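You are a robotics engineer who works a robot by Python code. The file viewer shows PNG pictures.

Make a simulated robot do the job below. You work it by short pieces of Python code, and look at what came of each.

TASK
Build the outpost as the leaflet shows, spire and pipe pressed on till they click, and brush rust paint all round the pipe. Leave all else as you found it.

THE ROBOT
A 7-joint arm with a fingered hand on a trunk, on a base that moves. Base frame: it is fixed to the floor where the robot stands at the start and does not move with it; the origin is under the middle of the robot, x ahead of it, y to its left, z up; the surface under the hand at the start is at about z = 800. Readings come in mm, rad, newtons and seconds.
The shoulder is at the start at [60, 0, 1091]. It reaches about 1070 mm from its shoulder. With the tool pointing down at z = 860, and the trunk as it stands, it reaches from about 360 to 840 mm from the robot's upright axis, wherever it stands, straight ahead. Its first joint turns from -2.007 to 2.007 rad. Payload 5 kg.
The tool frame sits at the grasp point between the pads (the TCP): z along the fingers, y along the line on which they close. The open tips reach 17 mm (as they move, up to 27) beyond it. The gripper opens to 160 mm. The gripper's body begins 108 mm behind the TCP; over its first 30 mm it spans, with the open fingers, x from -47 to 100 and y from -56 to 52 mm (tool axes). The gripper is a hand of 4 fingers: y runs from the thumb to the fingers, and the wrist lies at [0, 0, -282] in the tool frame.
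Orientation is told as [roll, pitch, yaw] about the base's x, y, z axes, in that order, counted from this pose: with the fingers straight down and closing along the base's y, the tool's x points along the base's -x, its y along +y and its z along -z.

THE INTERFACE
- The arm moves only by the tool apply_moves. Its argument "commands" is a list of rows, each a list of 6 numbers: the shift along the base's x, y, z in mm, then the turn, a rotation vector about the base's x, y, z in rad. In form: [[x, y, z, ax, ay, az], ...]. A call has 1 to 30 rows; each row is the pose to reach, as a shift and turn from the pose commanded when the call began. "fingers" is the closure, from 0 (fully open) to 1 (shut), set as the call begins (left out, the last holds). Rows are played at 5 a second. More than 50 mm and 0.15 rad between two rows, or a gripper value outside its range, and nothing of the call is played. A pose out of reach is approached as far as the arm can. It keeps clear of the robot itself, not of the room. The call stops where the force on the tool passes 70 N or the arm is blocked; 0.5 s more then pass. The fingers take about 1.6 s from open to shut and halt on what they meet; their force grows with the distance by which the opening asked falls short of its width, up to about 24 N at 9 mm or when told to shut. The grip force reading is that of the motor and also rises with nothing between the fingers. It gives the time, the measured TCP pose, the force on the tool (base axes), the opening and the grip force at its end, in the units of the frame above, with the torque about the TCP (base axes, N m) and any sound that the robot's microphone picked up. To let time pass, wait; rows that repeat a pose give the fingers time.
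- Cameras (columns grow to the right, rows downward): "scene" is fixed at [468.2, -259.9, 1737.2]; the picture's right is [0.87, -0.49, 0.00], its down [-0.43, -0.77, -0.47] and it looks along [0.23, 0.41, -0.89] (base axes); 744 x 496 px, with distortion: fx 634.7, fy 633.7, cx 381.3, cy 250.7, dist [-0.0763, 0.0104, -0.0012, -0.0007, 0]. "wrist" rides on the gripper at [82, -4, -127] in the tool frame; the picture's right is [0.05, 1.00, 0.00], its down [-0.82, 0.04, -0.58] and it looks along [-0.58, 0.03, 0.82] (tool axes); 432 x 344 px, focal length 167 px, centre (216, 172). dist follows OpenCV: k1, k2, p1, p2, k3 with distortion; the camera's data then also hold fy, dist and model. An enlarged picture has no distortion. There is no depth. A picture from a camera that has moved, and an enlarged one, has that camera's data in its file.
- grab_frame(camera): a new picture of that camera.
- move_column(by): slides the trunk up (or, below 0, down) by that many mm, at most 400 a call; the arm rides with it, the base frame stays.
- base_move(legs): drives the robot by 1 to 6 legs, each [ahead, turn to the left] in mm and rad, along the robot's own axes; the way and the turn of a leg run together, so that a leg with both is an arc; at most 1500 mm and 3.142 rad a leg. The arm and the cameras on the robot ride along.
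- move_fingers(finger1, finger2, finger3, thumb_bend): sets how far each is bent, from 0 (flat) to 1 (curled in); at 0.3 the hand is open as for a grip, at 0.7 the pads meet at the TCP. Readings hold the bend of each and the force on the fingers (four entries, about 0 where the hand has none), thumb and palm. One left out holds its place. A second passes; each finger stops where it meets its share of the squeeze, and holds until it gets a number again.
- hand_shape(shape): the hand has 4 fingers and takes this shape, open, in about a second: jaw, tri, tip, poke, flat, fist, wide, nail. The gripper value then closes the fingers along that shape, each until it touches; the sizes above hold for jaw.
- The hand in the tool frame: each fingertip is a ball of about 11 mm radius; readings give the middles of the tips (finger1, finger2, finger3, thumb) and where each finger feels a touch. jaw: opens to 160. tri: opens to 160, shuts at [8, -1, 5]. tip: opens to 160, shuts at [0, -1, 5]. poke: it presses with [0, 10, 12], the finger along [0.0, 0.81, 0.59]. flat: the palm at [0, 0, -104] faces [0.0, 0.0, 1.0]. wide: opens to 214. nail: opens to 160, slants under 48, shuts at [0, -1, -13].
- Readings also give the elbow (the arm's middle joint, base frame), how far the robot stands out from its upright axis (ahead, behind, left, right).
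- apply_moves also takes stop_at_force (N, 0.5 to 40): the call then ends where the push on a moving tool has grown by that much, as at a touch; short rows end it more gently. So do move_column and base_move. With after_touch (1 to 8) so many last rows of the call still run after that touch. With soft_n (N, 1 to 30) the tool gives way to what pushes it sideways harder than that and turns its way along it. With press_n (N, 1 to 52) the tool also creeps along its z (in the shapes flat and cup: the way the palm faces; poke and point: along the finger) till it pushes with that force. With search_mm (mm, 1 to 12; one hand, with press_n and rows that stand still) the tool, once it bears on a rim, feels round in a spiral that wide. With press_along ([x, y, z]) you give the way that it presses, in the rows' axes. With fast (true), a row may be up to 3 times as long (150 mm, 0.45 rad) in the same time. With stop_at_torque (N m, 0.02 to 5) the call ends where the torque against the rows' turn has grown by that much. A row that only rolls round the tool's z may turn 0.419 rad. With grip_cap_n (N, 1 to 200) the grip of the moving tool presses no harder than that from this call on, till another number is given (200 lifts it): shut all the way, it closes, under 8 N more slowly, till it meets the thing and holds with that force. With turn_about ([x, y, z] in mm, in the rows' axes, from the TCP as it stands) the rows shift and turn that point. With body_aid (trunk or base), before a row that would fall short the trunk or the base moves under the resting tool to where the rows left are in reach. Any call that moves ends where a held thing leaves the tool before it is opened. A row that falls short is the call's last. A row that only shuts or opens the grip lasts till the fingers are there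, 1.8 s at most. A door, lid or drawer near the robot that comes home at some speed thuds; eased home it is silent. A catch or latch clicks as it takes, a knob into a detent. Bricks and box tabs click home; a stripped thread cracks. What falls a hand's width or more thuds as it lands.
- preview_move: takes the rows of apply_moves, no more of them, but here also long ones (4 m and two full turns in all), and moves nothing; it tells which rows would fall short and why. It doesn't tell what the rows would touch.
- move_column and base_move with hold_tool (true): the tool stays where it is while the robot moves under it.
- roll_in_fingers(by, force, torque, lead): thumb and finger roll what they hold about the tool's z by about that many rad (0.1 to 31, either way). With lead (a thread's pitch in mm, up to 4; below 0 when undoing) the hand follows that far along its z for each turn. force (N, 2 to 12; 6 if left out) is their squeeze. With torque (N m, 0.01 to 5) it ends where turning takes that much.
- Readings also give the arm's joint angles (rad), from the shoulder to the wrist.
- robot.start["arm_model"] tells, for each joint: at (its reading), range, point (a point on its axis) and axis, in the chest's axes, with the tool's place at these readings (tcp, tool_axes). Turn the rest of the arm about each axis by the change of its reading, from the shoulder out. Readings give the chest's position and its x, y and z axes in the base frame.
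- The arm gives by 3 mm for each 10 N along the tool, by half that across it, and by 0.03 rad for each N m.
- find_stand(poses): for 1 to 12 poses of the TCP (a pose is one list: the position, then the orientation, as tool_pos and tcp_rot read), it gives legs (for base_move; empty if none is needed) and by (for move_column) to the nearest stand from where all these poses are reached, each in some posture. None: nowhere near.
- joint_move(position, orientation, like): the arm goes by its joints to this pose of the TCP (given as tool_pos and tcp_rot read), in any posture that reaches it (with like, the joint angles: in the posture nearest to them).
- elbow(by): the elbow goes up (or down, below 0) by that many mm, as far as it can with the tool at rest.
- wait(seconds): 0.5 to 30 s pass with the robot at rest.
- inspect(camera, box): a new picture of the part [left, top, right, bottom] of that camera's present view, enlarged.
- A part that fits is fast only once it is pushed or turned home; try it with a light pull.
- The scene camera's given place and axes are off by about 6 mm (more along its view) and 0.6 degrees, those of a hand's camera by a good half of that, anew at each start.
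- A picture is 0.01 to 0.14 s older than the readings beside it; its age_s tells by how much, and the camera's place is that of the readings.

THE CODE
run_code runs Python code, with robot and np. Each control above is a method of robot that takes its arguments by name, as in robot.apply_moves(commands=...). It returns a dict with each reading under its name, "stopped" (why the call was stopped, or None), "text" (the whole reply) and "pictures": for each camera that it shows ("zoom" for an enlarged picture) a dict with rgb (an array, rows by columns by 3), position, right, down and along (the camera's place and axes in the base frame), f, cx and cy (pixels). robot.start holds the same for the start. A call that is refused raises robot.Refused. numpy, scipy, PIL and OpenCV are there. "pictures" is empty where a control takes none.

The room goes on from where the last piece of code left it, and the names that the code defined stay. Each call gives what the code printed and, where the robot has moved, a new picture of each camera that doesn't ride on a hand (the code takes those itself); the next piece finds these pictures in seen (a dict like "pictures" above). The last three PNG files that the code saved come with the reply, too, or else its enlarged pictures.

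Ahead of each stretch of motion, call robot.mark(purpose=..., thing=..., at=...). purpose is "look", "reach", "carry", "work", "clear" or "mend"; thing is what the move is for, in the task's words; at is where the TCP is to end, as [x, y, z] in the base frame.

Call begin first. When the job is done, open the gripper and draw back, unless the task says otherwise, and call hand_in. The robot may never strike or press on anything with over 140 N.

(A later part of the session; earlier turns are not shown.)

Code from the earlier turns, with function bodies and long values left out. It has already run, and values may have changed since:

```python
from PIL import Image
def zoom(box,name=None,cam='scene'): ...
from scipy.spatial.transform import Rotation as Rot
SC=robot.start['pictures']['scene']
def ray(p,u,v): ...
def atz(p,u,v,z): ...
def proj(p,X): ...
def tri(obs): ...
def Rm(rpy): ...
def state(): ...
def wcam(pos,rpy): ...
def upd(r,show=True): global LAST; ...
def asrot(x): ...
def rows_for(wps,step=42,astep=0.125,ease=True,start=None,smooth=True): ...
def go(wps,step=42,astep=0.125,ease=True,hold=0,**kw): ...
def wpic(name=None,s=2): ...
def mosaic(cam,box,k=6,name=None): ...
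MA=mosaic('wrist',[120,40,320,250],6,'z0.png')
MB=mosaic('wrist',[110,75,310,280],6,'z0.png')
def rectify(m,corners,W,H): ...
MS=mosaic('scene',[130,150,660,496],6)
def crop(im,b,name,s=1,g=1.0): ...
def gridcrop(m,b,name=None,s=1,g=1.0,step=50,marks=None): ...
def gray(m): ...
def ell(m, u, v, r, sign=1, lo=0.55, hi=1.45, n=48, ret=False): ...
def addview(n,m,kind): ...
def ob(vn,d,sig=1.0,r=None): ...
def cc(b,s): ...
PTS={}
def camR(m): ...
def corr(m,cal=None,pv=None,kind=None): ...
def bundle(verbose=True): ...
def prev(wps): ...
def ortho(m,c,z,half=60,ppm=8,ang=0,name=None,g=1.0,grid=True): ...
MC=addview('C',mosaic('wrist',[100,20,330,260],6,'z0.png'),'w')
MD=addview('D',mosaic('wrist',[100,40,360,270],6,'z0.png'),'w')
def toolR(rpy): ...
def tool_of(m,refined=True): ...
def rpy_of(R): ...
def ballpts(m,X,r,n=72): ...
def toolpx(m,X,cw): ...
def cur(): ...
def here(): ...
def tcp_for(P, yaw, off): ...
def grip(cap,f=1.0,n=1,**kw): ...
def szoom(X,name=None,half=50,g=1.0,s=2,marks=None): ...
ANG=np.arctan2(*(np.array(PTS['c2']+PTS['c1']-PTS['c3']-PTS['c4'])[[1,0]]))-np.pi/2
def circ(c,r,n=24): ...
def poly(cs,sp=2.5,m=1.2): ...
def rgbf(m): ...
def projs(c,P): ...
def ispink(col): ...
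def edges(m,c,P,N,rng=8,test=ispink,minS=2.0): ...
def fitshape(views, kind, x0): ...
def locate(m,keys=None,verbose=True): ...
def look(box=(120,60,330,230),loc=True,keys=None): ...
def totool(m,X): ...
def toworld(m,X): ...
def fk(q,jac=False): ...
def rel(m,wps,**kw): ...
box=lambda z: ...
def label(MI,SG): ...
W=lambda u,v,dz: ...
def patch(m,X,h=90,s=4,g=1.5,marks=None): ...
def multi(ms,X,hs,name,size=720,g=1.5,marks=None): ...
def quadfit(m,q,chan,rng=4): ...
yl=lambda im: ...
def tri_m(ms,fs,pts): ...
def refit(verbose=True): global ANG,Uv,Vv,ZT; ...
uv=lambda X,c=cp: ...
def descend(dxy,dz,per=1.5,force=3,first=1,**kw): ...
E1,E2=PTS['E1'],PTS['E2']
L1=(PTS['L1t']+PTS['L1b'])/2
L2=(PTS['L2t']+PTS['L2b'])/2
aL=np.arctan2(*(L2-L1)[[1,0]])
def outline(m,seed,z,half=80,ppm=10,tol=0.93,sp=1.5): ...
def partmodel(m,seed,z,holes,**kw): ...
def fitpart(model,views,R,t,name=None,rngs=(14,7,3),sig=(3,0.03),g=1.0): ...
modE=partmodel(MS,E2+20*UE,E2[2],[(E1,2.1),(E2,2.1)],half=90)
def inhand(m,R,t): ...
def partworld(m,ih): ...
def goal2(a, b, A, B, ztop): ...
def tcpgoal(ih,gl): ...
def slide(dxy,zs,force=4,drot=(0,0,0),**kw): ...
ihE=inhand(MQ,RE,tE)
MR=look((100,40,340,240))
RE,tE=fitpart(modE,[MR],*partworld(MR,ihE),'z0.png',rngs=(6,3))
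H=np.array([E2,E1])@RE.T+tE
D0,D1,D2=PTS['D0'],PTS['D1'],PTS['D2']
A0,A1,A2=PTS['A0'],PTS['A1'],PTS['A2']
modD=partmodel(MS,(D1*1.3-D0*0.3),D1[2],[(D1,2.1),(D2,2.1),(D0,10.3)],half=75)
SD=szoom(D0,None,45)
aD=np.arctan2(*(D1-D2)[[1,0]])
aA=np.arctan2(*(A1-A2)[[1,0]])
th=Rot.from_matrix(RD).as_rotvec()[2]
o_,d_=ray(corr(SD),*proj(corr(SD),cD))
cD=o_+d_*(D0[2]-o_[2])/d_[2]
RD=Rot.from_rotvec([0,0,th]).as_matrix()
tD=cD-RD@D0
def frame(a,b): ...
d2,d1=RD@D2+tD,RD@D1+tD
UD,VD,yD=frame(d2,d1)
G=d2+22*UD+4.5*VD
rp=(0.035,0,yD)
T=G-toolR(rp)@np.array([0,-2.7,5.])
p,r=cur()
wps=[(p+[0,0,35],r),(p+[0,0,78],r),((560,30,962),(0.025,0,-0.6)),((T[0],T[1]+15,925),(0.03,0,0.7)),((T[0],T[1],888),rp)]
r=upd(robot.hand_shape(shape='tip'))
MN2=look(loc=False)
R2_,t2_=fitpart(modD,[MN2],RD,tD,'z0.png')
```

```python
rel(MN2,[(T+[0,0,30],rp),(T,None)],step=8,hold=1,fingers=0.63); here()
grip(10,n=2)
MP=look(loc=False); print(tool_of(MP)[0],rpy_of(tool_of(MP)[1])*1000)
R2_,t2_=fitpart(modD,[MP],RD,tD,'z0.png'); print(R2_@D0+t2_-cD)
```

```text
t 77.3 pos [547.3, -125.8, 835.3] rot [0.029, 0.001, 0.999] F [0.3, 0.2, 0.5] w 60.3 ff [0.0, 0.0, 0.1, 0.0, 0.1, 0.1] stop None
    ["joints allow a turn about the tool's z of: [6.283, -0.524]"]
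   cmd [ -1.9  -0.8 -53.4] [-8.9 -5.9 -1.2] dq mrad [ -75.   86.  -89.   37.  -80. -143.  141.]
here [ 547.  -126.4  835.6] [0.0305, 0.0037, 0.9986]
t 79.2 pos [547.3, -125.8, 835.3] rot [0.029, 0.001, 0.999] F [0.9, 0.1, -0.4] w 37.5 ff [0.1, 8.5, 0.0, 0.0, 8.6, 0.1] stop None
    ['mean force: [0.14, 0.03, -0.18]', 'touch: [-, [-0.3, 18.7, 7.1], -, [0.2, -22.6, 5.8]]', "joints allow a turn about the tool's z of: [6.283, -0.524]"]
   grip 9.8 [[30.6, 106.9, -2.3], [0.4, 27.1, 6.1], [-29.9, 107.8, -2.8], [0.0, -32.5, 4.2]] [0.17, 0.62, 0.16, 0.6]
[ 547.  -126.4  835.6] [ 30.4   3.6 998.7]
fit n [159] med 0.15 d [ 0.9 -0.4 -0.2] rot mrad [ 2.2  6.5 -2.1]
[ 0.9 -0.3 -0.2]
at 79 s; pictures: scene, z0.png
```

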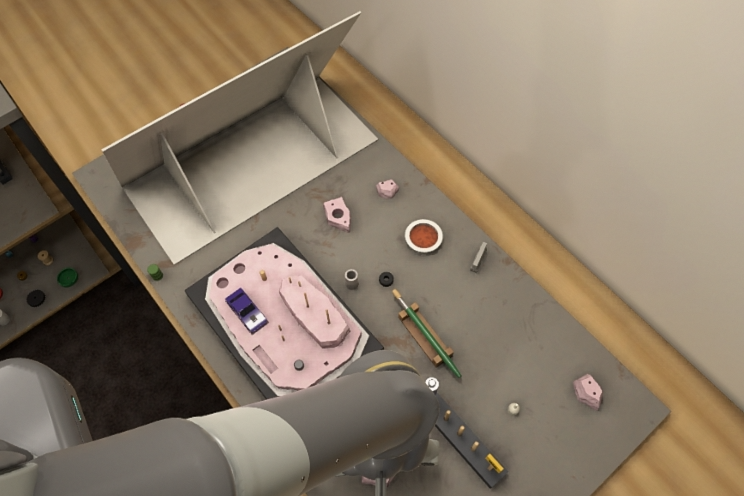

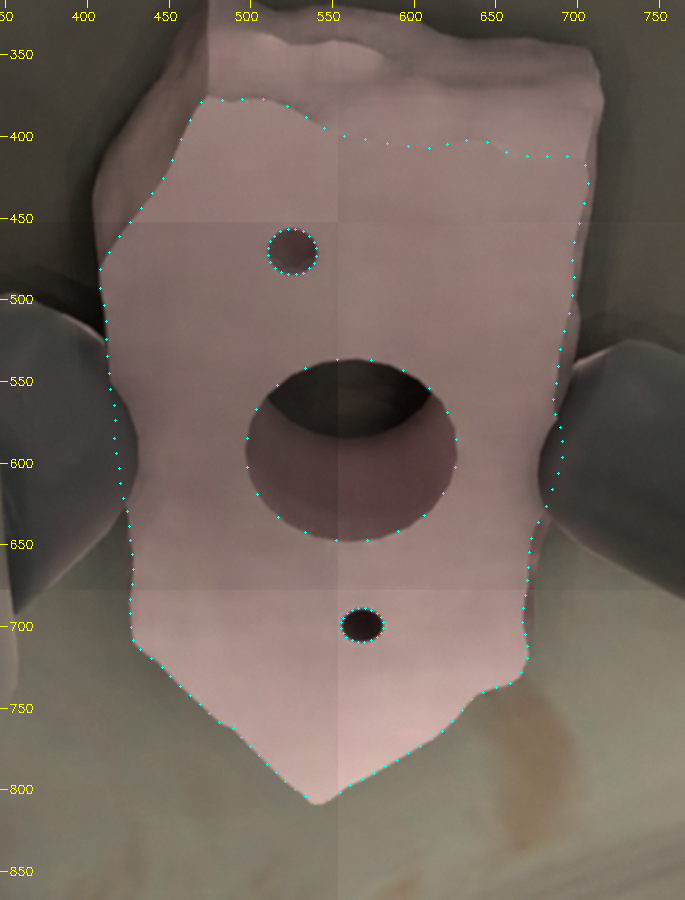

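```python
ihD=inhand(MP,R2_,t2_)
T,rT=tcpgoal(ihD,goal2(D2,D1,L1,L2,951)); print(T,rT.as_euler('xyz')*1000)
p,r=cur(); yT=rT.as_euler('xyz')[2]
robot.mark(purpose='carry',thing='middle foam rock (step 5)',at=[float(T[0]),float(T[1]),897])
go([(p+[0,0,30],None),((548,-110,925),(0.03,0,0.65)),((555,-20,972),(0.03,0,-0.35)),((T[0],T[1]-6,972),(0.03,0,yT+0.07)),(T+[0,0,10],rT),(T,None)],step=30,astep=0.125,hold=2)
def measure(mod,ih,pts,tg,depth,box=(100,40,340,240),name='z0.png',scene=True,zs=900):
    m=look(box); R,t=fitpart(mod,[m],*partworld(m,ih),rngs=(10,5,3))
    views=[m]
    if scene:
        S=szoom((np.array(pts)@R.T+t).mean(0),None,32); views.append(S)
    R,t=fitpart(mod,views,R,t,name,rngs=(4,2))
    H=np.array(pts)@R.T+t; Hb=H-depth*R[:,2]; err=(Hb-np.array(tg))[:,:2]
    print('top z',H[:,2],'err top',(H-np.array(tg))[:,:2].ravel(),'err bottom',err.ravel(),'tilt',R[:2,2]*1000)
    return m,R,t,err
MQ,RD2,tD2,err=measure(modD,ihD,[D2,D1],[L1,L2],20)
```

```text
[569.5  87.2 953.6] [   23.7     1.9 -1382.3]
t 84.1 pos [569.8, 89.9, 951.1] rot [0.019, 0.001, -1.385] F [0.3, -0.1, 0.1] w 36.5 ff [0.0, 8.6, 0.0, 0.0, 8.5, 0.0] stop None
    ['mean force: [0.02, 0.25, -0.14]', 'touch: [-, [0.7, 18.2, 8.3], -, [0.2, -23.4, 6.6]]', "joints allow a turn about the tool's z of: [3.316, -3.316]"]
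locate n 26 med 0.03 pv [-0.3 -0.8  0.1] [-0.9  0.8  0.4]
fit n [103] med 0.25 d [-0.  -0.1 -0.5] rot mrad [-3.6  2.6  0.1]
fit n [97, 88] med 0.24 d [-0.1  0.2  0.4] rot mrad [ 1.7  6.5 -0.4]
top z [949.9 949.7] err top [-1.   1.7 -1.1  1.8] err bottom [-1.3  1.7 -1.4  1.8] tilt [14.1  1.4]
at 84 s; pictures: scene, z0.png
```

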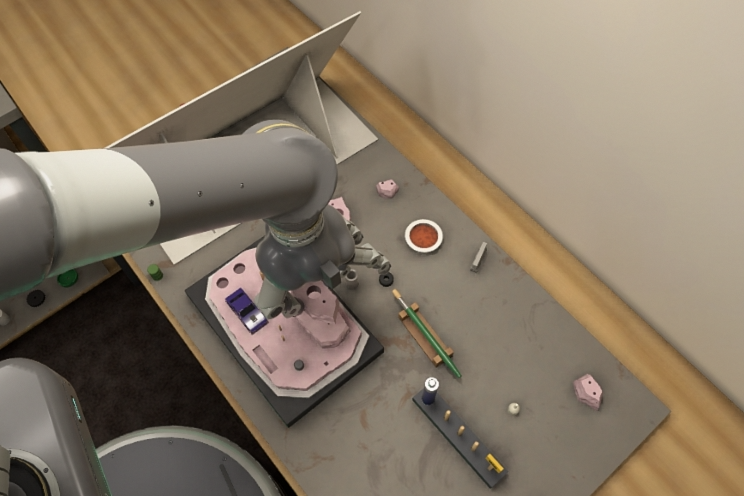

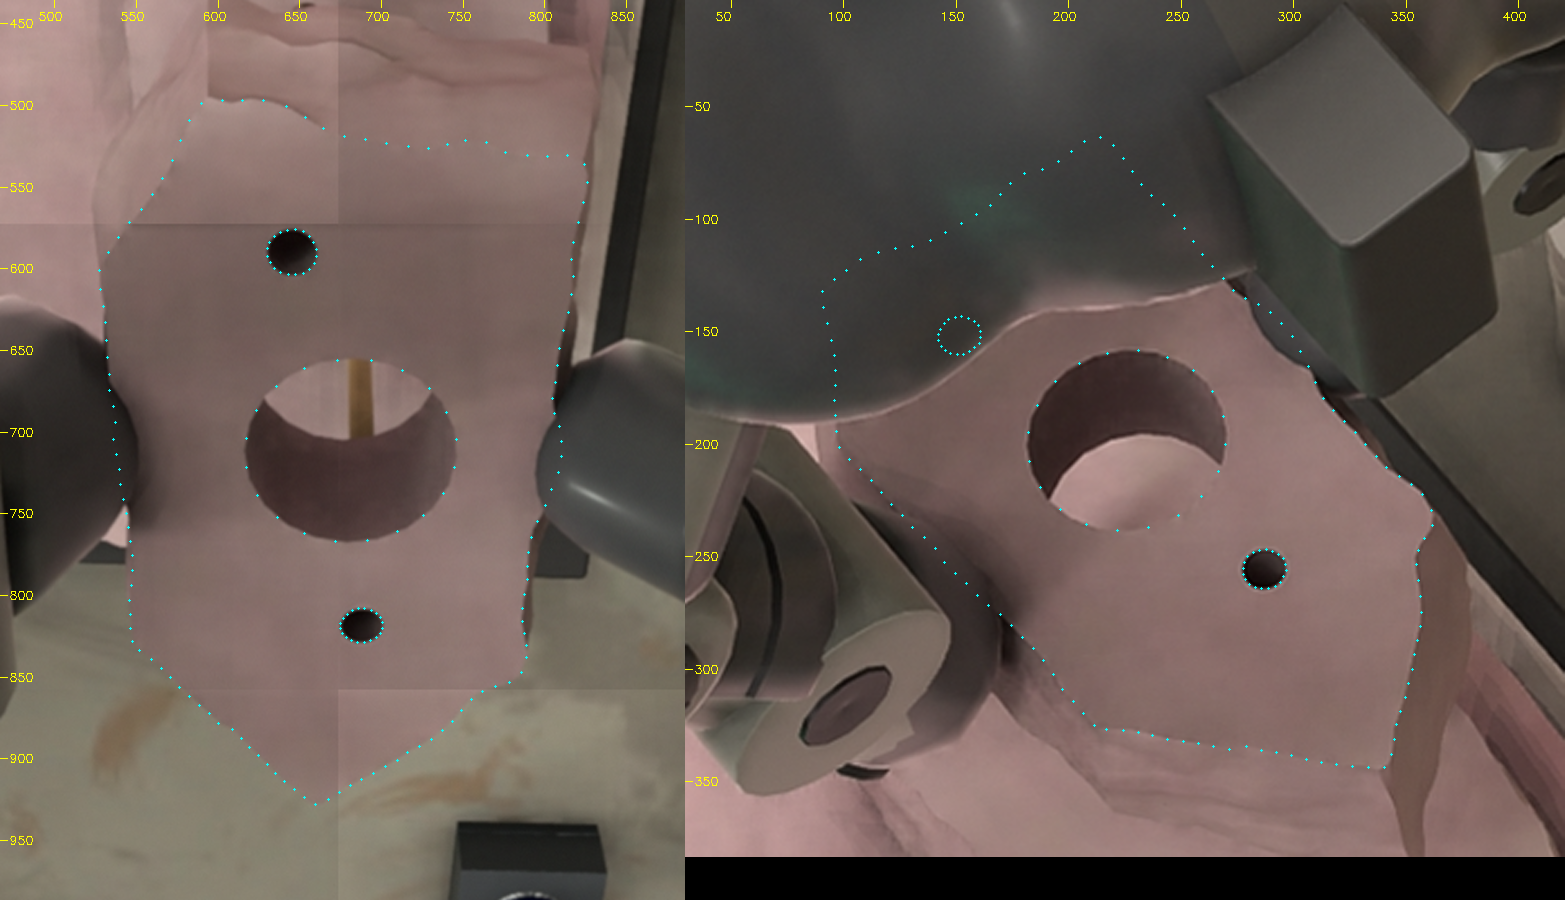

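```python
ihD=inhand(MQ,RD2,tD2)
slide(-0.68*err.mean(0),[1,2,3.5,5,6.5,8,10,13,17,22,27,32,37,42,46,49,51,52.5,54,55.5,56.5,56.5],force=3.5)
MQ,RD2,tD2,err=measure(modD,ihD,[D2,D1],[L1,L2],20)
```

```text
t 89.2 pos [569.0, 88.6, 896.9] rot [0.021, 0.001, -1.383] F [-1.0, -0.1, 2.3] w 36.3 ff [0.0, 9.2, 0.0, 0.1, 9.4, 0.0] stop stopped in row 22: the force on the tool changed by as much as was asked; the commanded pose now lies on the row's line, as far along as the tool got
    ['touch: [-, [0.1, 19.0, 7.7], -, [-0.2, -23.3, 6.0]]', "joints allow a turn about the tool's z of: [5.061, -3.491]", "stopped in row 22: the force on the tool changed by as much as was asked; the commanded pose now lies on the row's line, as far along as the tool got"]
locate n 56 med 0.25 pv [-0.1  0.1  0.2] [-0.  -0.2  0.4]
fit n [77] med 0.17 d [-0.  -0.1 -0.1] rot mrad [ 0.5 -9.7 -1.1]
fit n [74, 73] med 0.20 d [0.  0.1 0.1] rot mrad [0.6 3.9 0.5]
top z [895.4 895.3] err top [-0.4  0.4 -0.5  0.5] err bottom [-0.5  0.4 -0.6  0.5] tilt [ 6.  -0.2]
at 89 s; pictures: scene, z0.png
```

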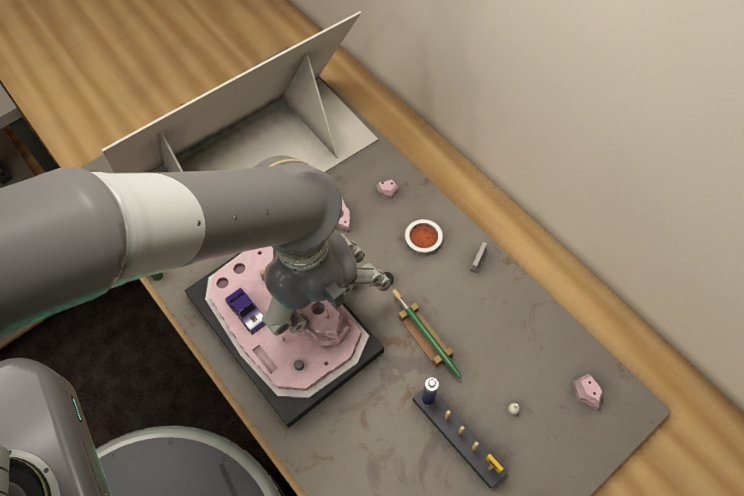

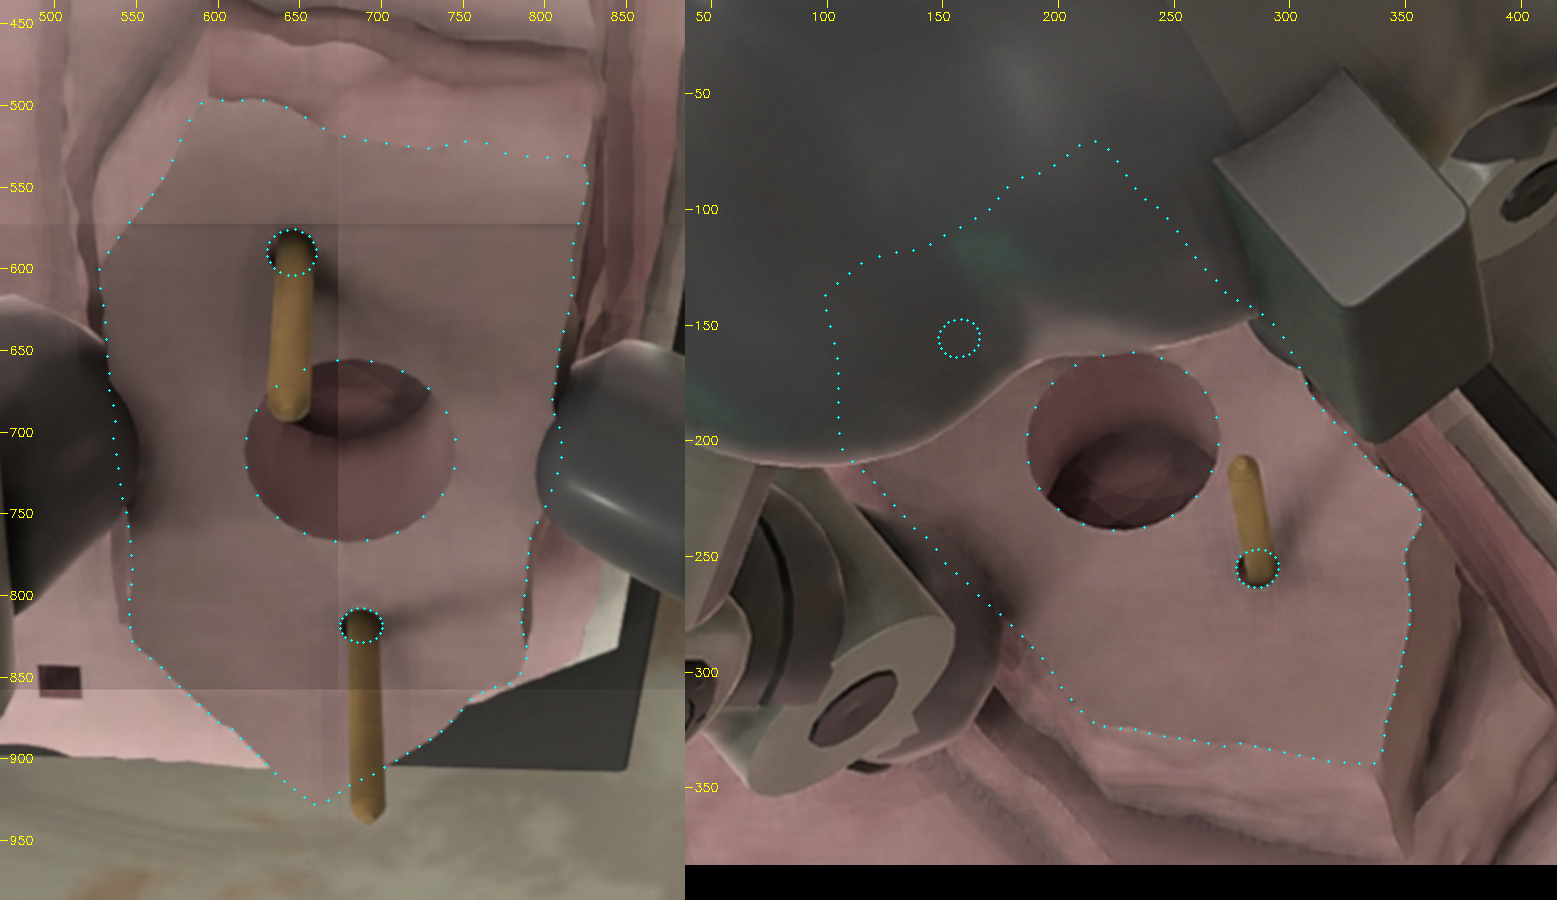

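```python
rockDpose=(RD2.copy(),tD2.copy())
cs=dict(SC); cs.update({k:v for k,v in corr(MS).items() if k in('position','right','down','along')})
print('gusset feet',atz(cs,214,233,816),atz(cs,336,156,816),'foot corners',atz(cs,174,263,815),atz(cs,377,139,815),'PL2',PTS['PL2'])
print('gusset tops',[(atz(cs,162,134,z),atz(cs,308,54,z)) for z in (980,1000)])
modA=partmodel(MS,A1*0.5+A0*0.5+np.array([14,0,0]),A1[2],[(A1,2.1),(A2,2.1),(A0,9.9)],half=60)
UA,VA,yA=frame(A2,A1); G=A2+18*UA+6*VA; G[2]=830.2
rp=(0.05,0.06,yA-0.33); T=G-toolR(rp)@np.array([0,-2.7,5.]); print(T,rp)
for X in([30,124,-14],[-30,124,-14],[30,110,-4],[-30,110,-4]): print(T+toolR(rp)@np.array(X))
p,r=cur()
wps=[(p+[0,0,25],r),(p+[0,0,55],r),((600,130,965),(0.03,0.02,-0.55)),((660,205,945),(0.04,0.05,0.7)),(T+[0,-5,70],rp),(T+[0,0,32],rp)]
print(prev(wps+[(T,rp)]))
gridcrop(MS,[1100,200,1400,550],'z0.png',2,marks=projs(corr(MS),modA[0]));
```

```text
gusset feet [486.3 327.5 816. ] [736.9 368.2 816. ] foot corners [407.1 307.8 815. ] [819.6 366.4 815. ] PL2 [581.4 273.8 836.2]
gusset tops [(array([479.7, 421. , 980. ]), array([744.2, 460. , 980. ])), (array([ 479.5,  402.8, 1000. ]), array([ 737. ,  440.7, 1000. ]))]
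[678.8 252.1 835.3] (0.05, 0.06, np.float64(1.099925282858099))
[556.1 282.3 857.3]
[583.2 335.7 853.7]
[567.8 275.6 846.6]
[595. 329. 843.]
every row is in reach
at 89 s; pictures: scene, z0.png
```

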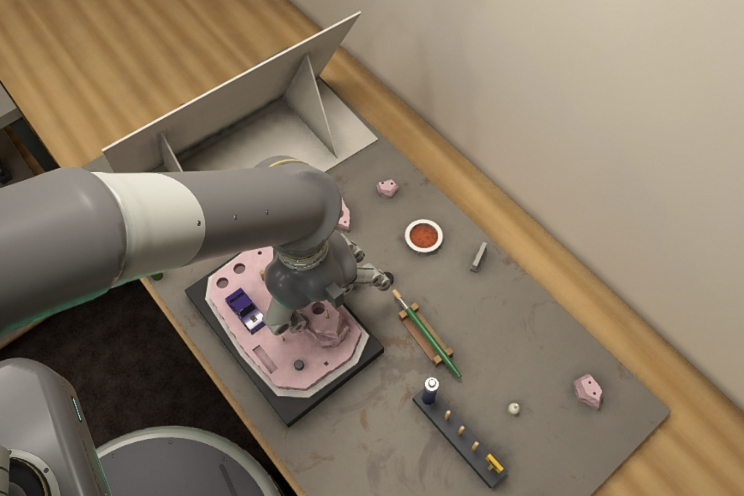

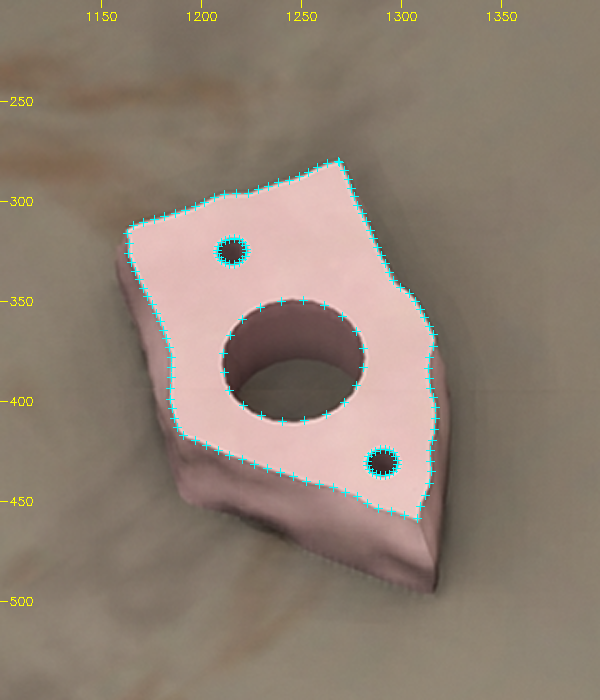

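```python
robot.mark(purpose='clear',thing='middle foam rock (step 5)',at=[569,88,952])
upd(robot.apply_moves(commands=[[0,0,0,0,0,0]],fingers=0.66))
robot.mark(purpose='reach',thing='top foam rock (step 6)',at=[float(x) for x in T])
go(wps,step=38,astep=0.135,hold=1)
MN2=look((100,50,350,240),loc=False); print(tool_of(MN2)[0],rpy_of(tool_of(MN2)[1])*1000)
R2_,t2_=fitpart(modA,[MN2],np.eye(3),np.zeros(3)); print(R2_@A0+t2_-A0)
gridcrop(MN2,[0,0,1500,1140],'z0.png',1,1.2,100,marks=projs(corr(MN2),modA[0][::3]));
```

```text
t 90.7 pos [569.0, 88.7, 896.5] rot [0.019, 0.001, -1.383] F [-0.1, 0.5, 0.2] w 54.4 ff [0.0, 0.0, 0.0, 0.1, 0.0, 0.0] stop None
    ['mean force: [-0.14, 0.03, 0.65]', "joints allow a turn about the tool's z of: [5.061, -3.491]"]
t 95.7 pos [679.1, 253.4, 868.6] rot [0.048, 0.059, 1.096] F [0.0, -0.8, 0.5] w 54.4 ff [0.1, 0.0, 0.0, 0.0, 0.1, 0.0] stop None
    ["joints allow a turn about the tool's z of: [6.283, -0.873]"]
[678.  252.  867.7] [  48.3   58.7 1097. ]
fit n [143] med 0.22 d [0.8 0.  0. ] rot mrad [-8.4 -0.6 -0.7]
[0.7 0.  0.1]
at 96 s; pictures: scene, z0.png
```

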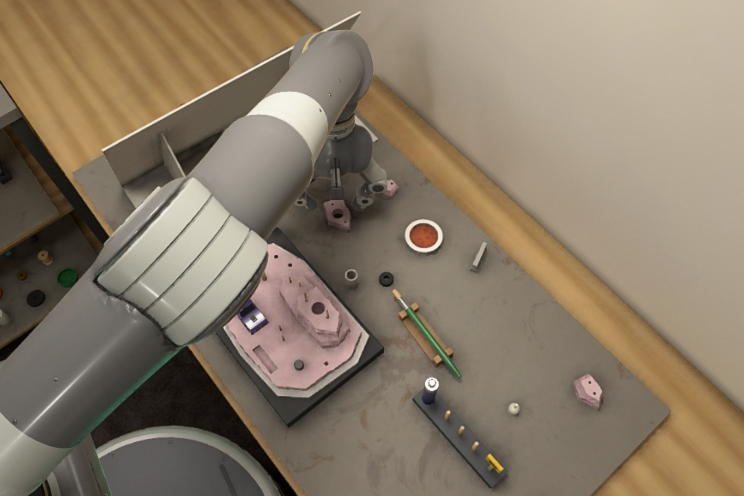

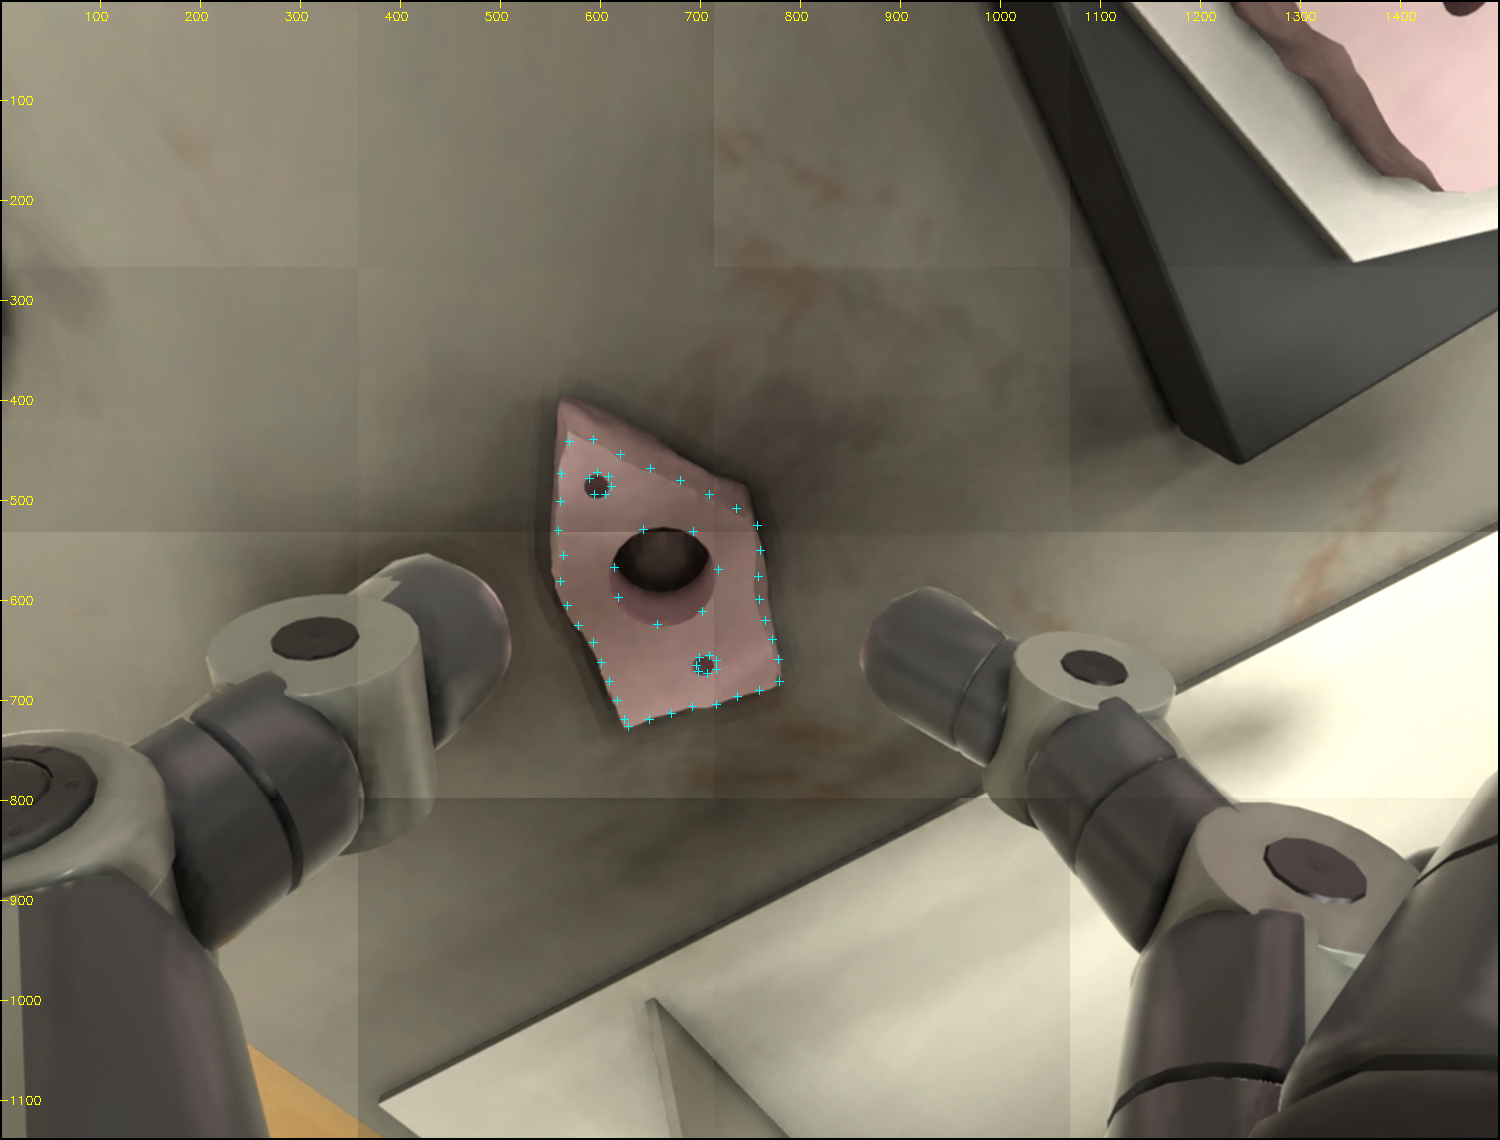

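```python
fw=np.array([np.cos(rp[2]),np.sin(rp[2]),0]); T2=T+[0.7,0,0]-1.5*fw
rel(MN2,[(T2,rp)],step=9,hold=1); here()
grip(7,n=2)
MP=look(loc=False); print(tool_of(MP)[0],rpy_of(tool_of(MP)[1])*1000)
R2_,t2_=fitpart(modA,[MP],np.eye(3),np.zeros(3),'z0.png',rngs=(20,10,5,3),sig=(3,0.06)); print(R2_@A0+t2_-A0)
```

```text
t 97.2 pos [680.1, 251.3, 837.0] rot [0.048, 0.059, 1.105] F [0.2, -0.6, -0.7] w 54.4 ff [0.0, 0.0, 0.0, 0.0, 0.0, 0.0] stop None
    ["joints allow a turn about the tool's z of: [6.283, -0.873]"]
   cmd [  0.8  -1.2 -32.3] [-0.4  2.1  2.8] dq mrad [ -7.  41. -23.   9. -12. -59.  27.]
here [680.3 249.3 836.4] [0.0491, 0.0605, 1.1041]
t 99.1 pos [680.0, 251.3, 836.8] rot [0.048, 0.059, 1.107] F [0.0, -0.1, 0.3] w 31.1 ff [0.5, 6.0, 0.1, 0.0, 6.4, 0.0] stop None
    ['mean force: [0.07, -0.07, 0.27]', 'touch: [[30.2, 109.1, 7.5], [-1.9, 17.8, 7.2], -, [-1.0, -18.8, 6.6]]', "joints allow a turn about the tool's z of: [6.283, -0.873]"]
   grip 6.8 [[30.0, 108.9, -3.8], [0.2, 26.1, 5.7], [-29.6, 108.6, -3.1], [0.2, -29.6, 3.8]] [0.15, 0.63, 0.16, 0.62]
[680.3 249.3 836.3] [  49.2   60.6 1104.3]
fit n [115] med 0.25 d [0.3 0.2 0.6] rot mrad [-10.6   3.9 -33. ]
[0.2 0.3 0.6]
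at 99 s; pictures: scene, z0.png
```

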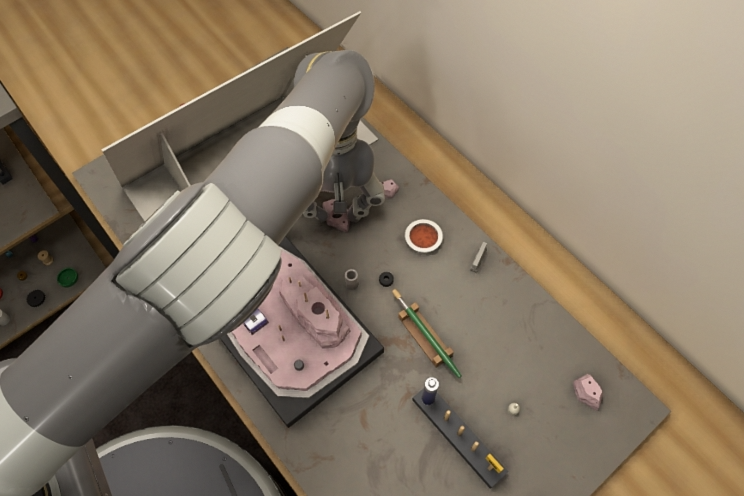

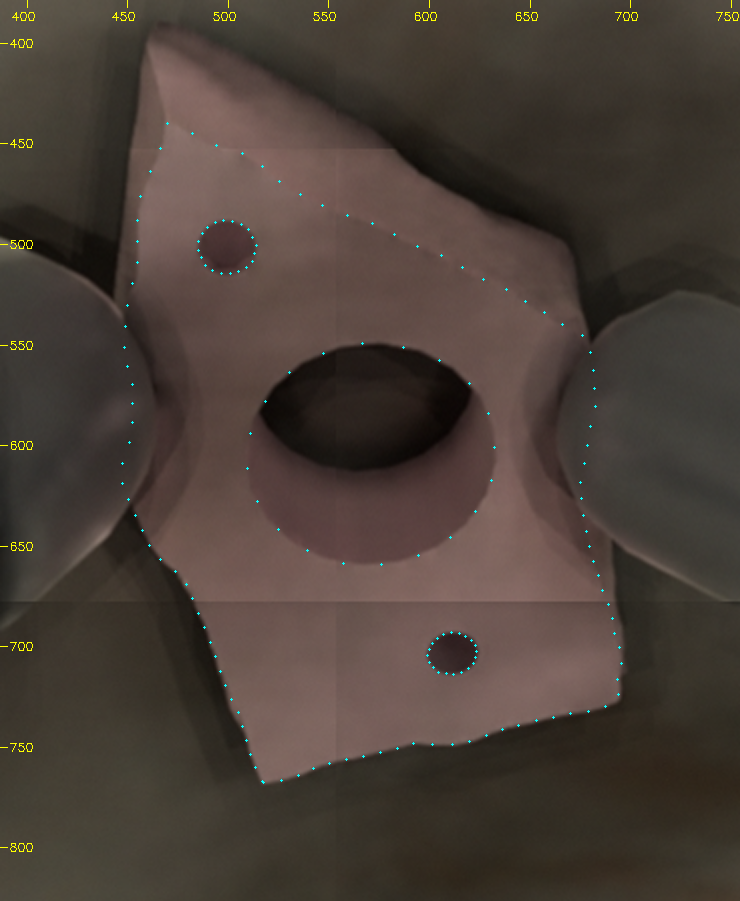

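```python
ihA=inhand(MP,R2_,t2_)
T,rT=tcpgoal(ihA,goal2(A2,A1,L1,L2,947)); print(T,rT.as_euler('xyz')*1000)
p,r=cur(); e=rT.as_euler('xyz')
robot.mark(purpose='carry',thing='top foam rock (step 6)',at=[float(T[0]),float(T[1]),917])
rows=rows_for([(p+[0,0,22],None),((672,232,915),(e[0],e[1],0.9)),((640,165,960),(e[0],e[1],0.2)),((585,110,972),(e[0],e[1],-0.9)),((T[0]+1,T[1]+2,970),(e[0],e[1],e[2]+0.08)),(T+[0,0,8],rT),(T,None)],step=28,astep=0.142)
print(len(rows)); rows+=[rows[-1]]*min(2,30-len(rows))
upd(robot.apply_moves(commands=rows))
MQ,RA2,tA2,err=measure(modA,ihA,[A2,A1],[L1,L2],16)
```

```text
[567.9  91.  953.6] [   50.3    49.4 -1677.5]
23
t 104.2 pos [568.9, 93.5, 950.9] rot [0.053, 0.049, -1.678] F [0.0, 0.1, -0.2] w 31.0 ff [0.1, 5.9, 0.1, 0.1, 6.2, 0.1] stop None
    ['mean force: [-0.06, -0.14, -0.06]', 'touch: [-, [-2.2, 17.4, 8.8], -, [-1.1, -18.0, 6.9]]', "joints allow a turn about the tool's z of: [2.967, -3.665]"]
locate n 48 med 0.04 pv [ 0.4 -0.2  1. ] [-1.5 -0.1 -0.5]
fit n [129] med 0.27 d [ 0.  -0.3 -0.5] rot mrad [-1.3  4.  -0.3]
fit n [126, 62] med 0.25 d [ 0.  -0.1 -0.2] rot mrad [-4.2 -0.1  1.4]
top z [944.2 944.4] err top [-0.2  0.7 -0.   0.9] err bottom [-0.2  0.6 -0.   0.8] tilt [-1.1  6. ]
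at 104 s; pictures: scene, z0.png
```

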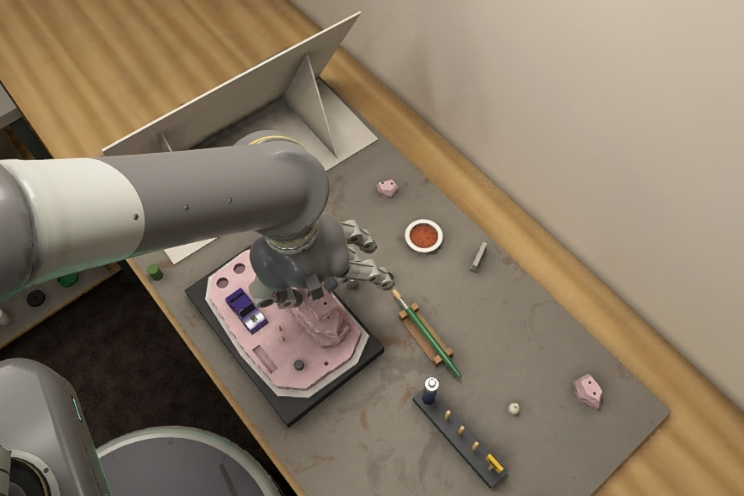

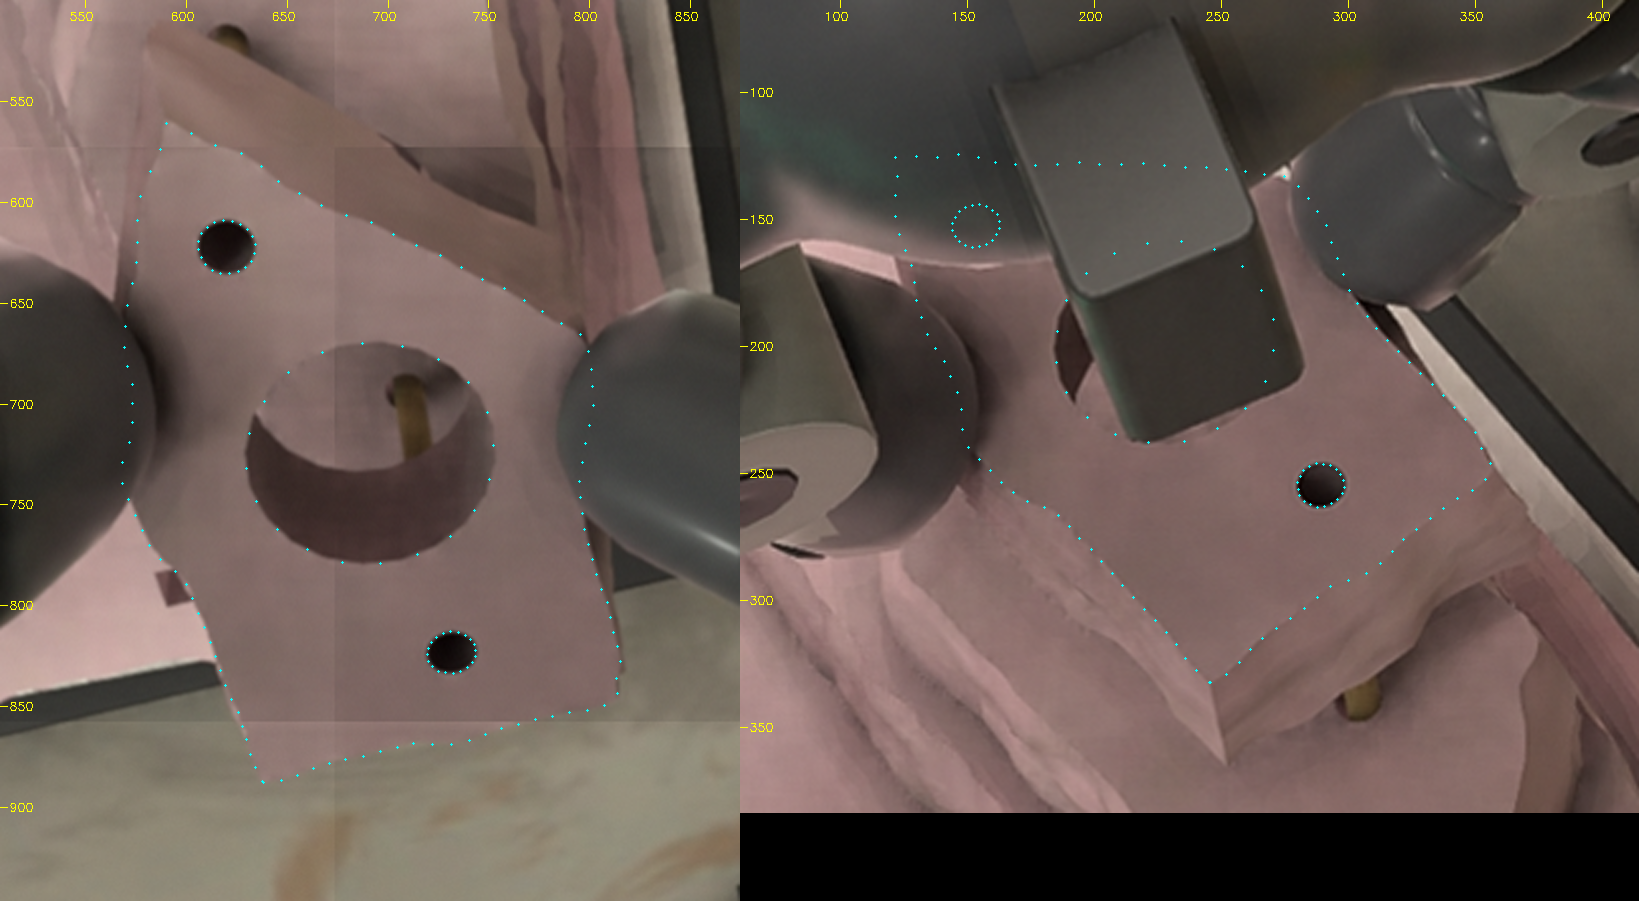

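```python
ihA=inhand(MQ,RA2,tA2)
slide((0,-0.25),[1.5,3,4.5,6,8,10,13,17,21,25,28,30,31.5,33,34.5,35.5,35.5],force=3)
MQ,RA2,tA2,err=measure(modA,ihA,[A2,A1],[L1,L2],16)
print(RA2@A0+tA2,rockDpose[0]@D0+rockDpose[1])
```

```text
t 108.4 pos [566.9, 91.7, 918.8] rot [0.056, 0.048, -1.673] F [-1.0, -0.7, 1.8] w 30.4 ff [0.0, 6.2, 0.0, 0.0, 6.6, 0.0] stop stopped in row 17: the force on the tool changed by as much as was asked; the commanded pose now lies on the row's line, as far along as the tool got
    ['touch: [-, [-1.8, 18.3, 8.9], -, [-0.9, -18.0, 7.0]]', "joints allow a turn about the tool's z of: [2.967, -3.665]", "stopped in row 17: the force on the tool changed by as much as was asked; the commanded pose now lies on the row's line, as far along as the tool got"]
locate n 53 med 0.23 pv [ 0.8 -0.   0.3] [-1.  -1.  -0.5]
fit n [87] med 0.22 d [ 0.2 -0.2 -0.1] rot mrad [ 11.1 -10.6  -2.6]
fit n [83, 51] med 0.23 d [-0.   0.1  0.2] rot mrad [ 3.8  0.4 -1.2]
top z [911.6 911.4] err top [-0.6  0.3 -0.6  0.4] err bottom [-0.4  0.5 -0.4  0.6] tilt [-11.8 -10.2]
[567.7  87.5 911.5] [568.   87.7 895.3]
at 108 s; pictures: scene, z0.png
```

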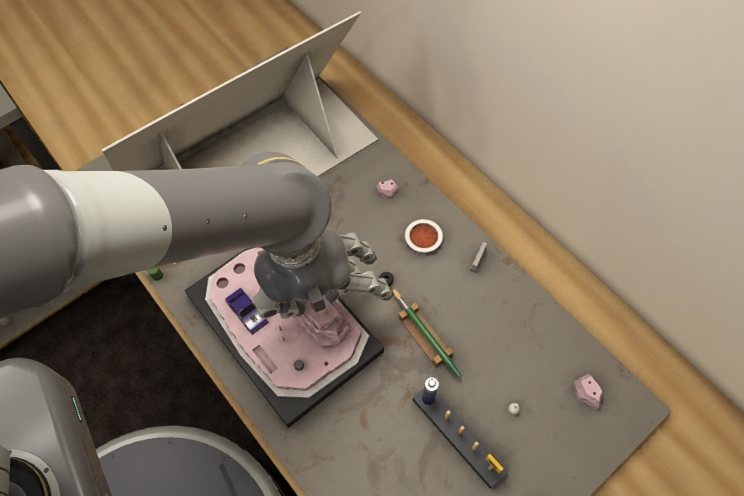

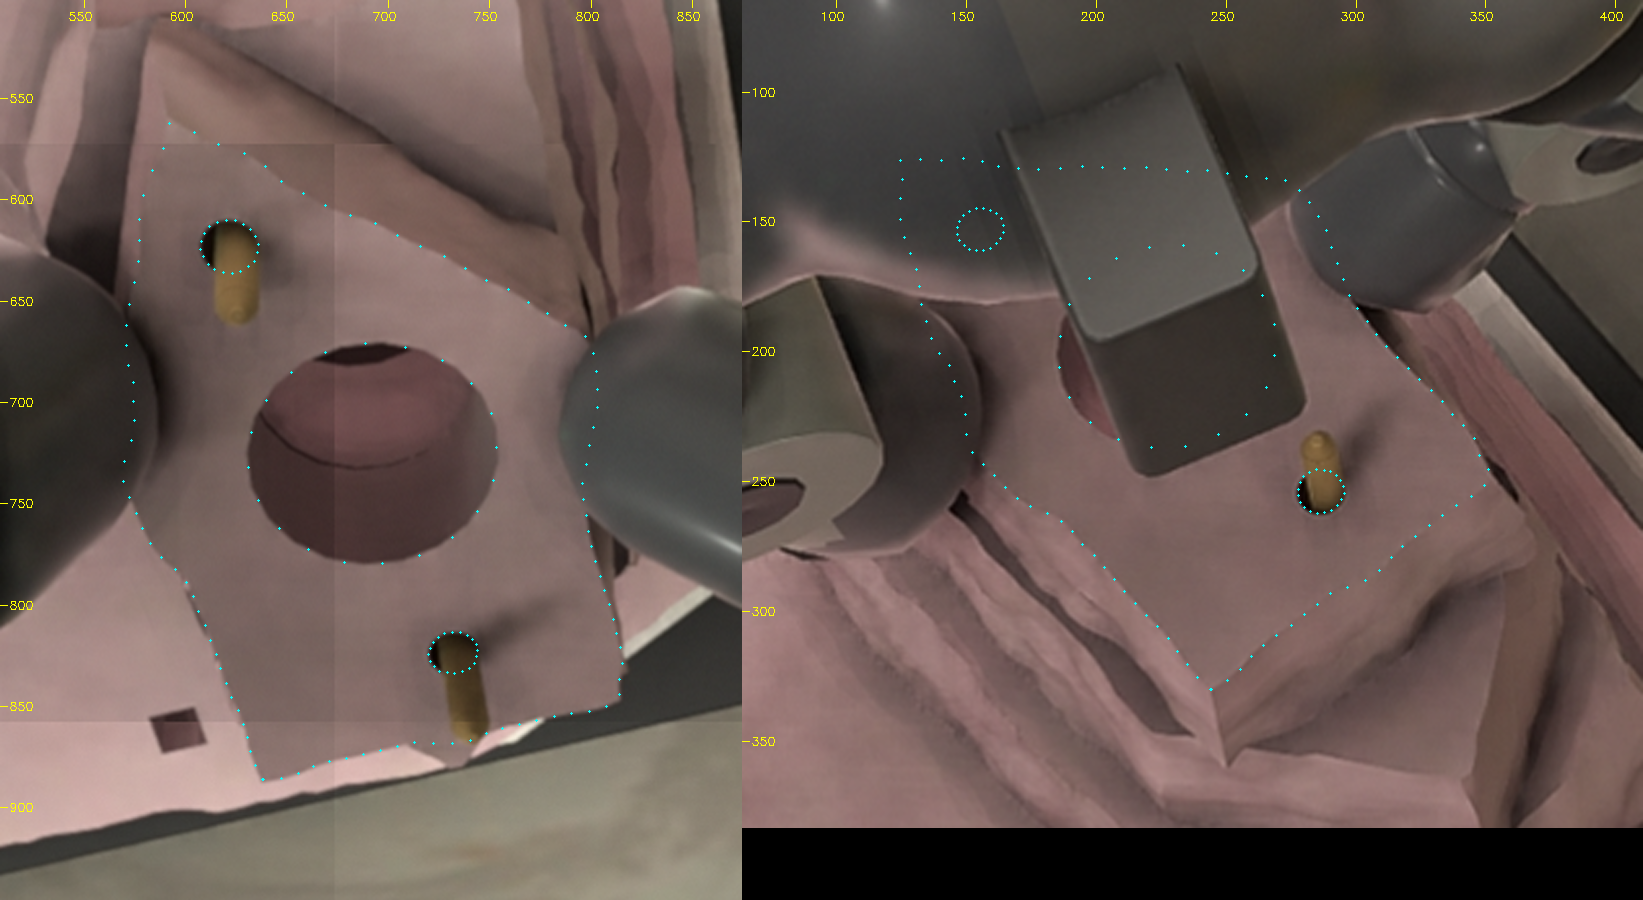

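```python
rockApose=(RA2.copy(),tA2.copy())
robot.mark(purpose='clear',thing='top foam rock (step 6)',at=[567,92,950])
upd(robot.apply_moves(commands=[[0,0,0,0,0,0]],fingers=0.73))
print(PTS['twt'],PTS['spt'],PTS['R1'],PTS['R2'])
def cylmarks(c,r,z,n=16): return [np.array([c[0]+r*np.cos(t),c[1]+r*np.sin(t),z]) for t in np.linspace(0,2*np.pi,n,endpoint=False)]
tw=PTS['twt']
fs=multi([MS,MA,MC,MB],(tw[0],tw[1],870),[130,100,100,80],'z0.png',g=1.4,marks=cylmarks(tw,9.2,901)+cylmarks(tw,9.2,828)+cylmarks(tw,4.6,909,8))
sp=PTS['spt']
fs2=multi([MS,MD,MA,MB],(sp[0],sp[1],826),[70,70,50,40],'z1.png',g=1.2,marks=cylmarks(sp,8.7,813.5)+cylmarks(sp,8.7,823)+[sp])
```

```text
t 109.8 pos [567.0, 91.8, 918.5] rot [0.055, 0.048, -1.674] F [-1.0, -0.3, -0.7] w 42.1 ff [0.0, 0.1, 0.0, 0.1, 0.1, 0.0] stop None
    ['mean force: [-0.1, 0.05, 0.66]', "joints allow a turn about the tool's z of: [2.967, -3.665]"]
[649.6 -88.2 909.2] [ 751.5 -161.3  842.9] [631.4 -75.9 828.1] [ 660.8 -236.3  829.2]
at 110 s; pictures: scene, z0.png, z1.png
```

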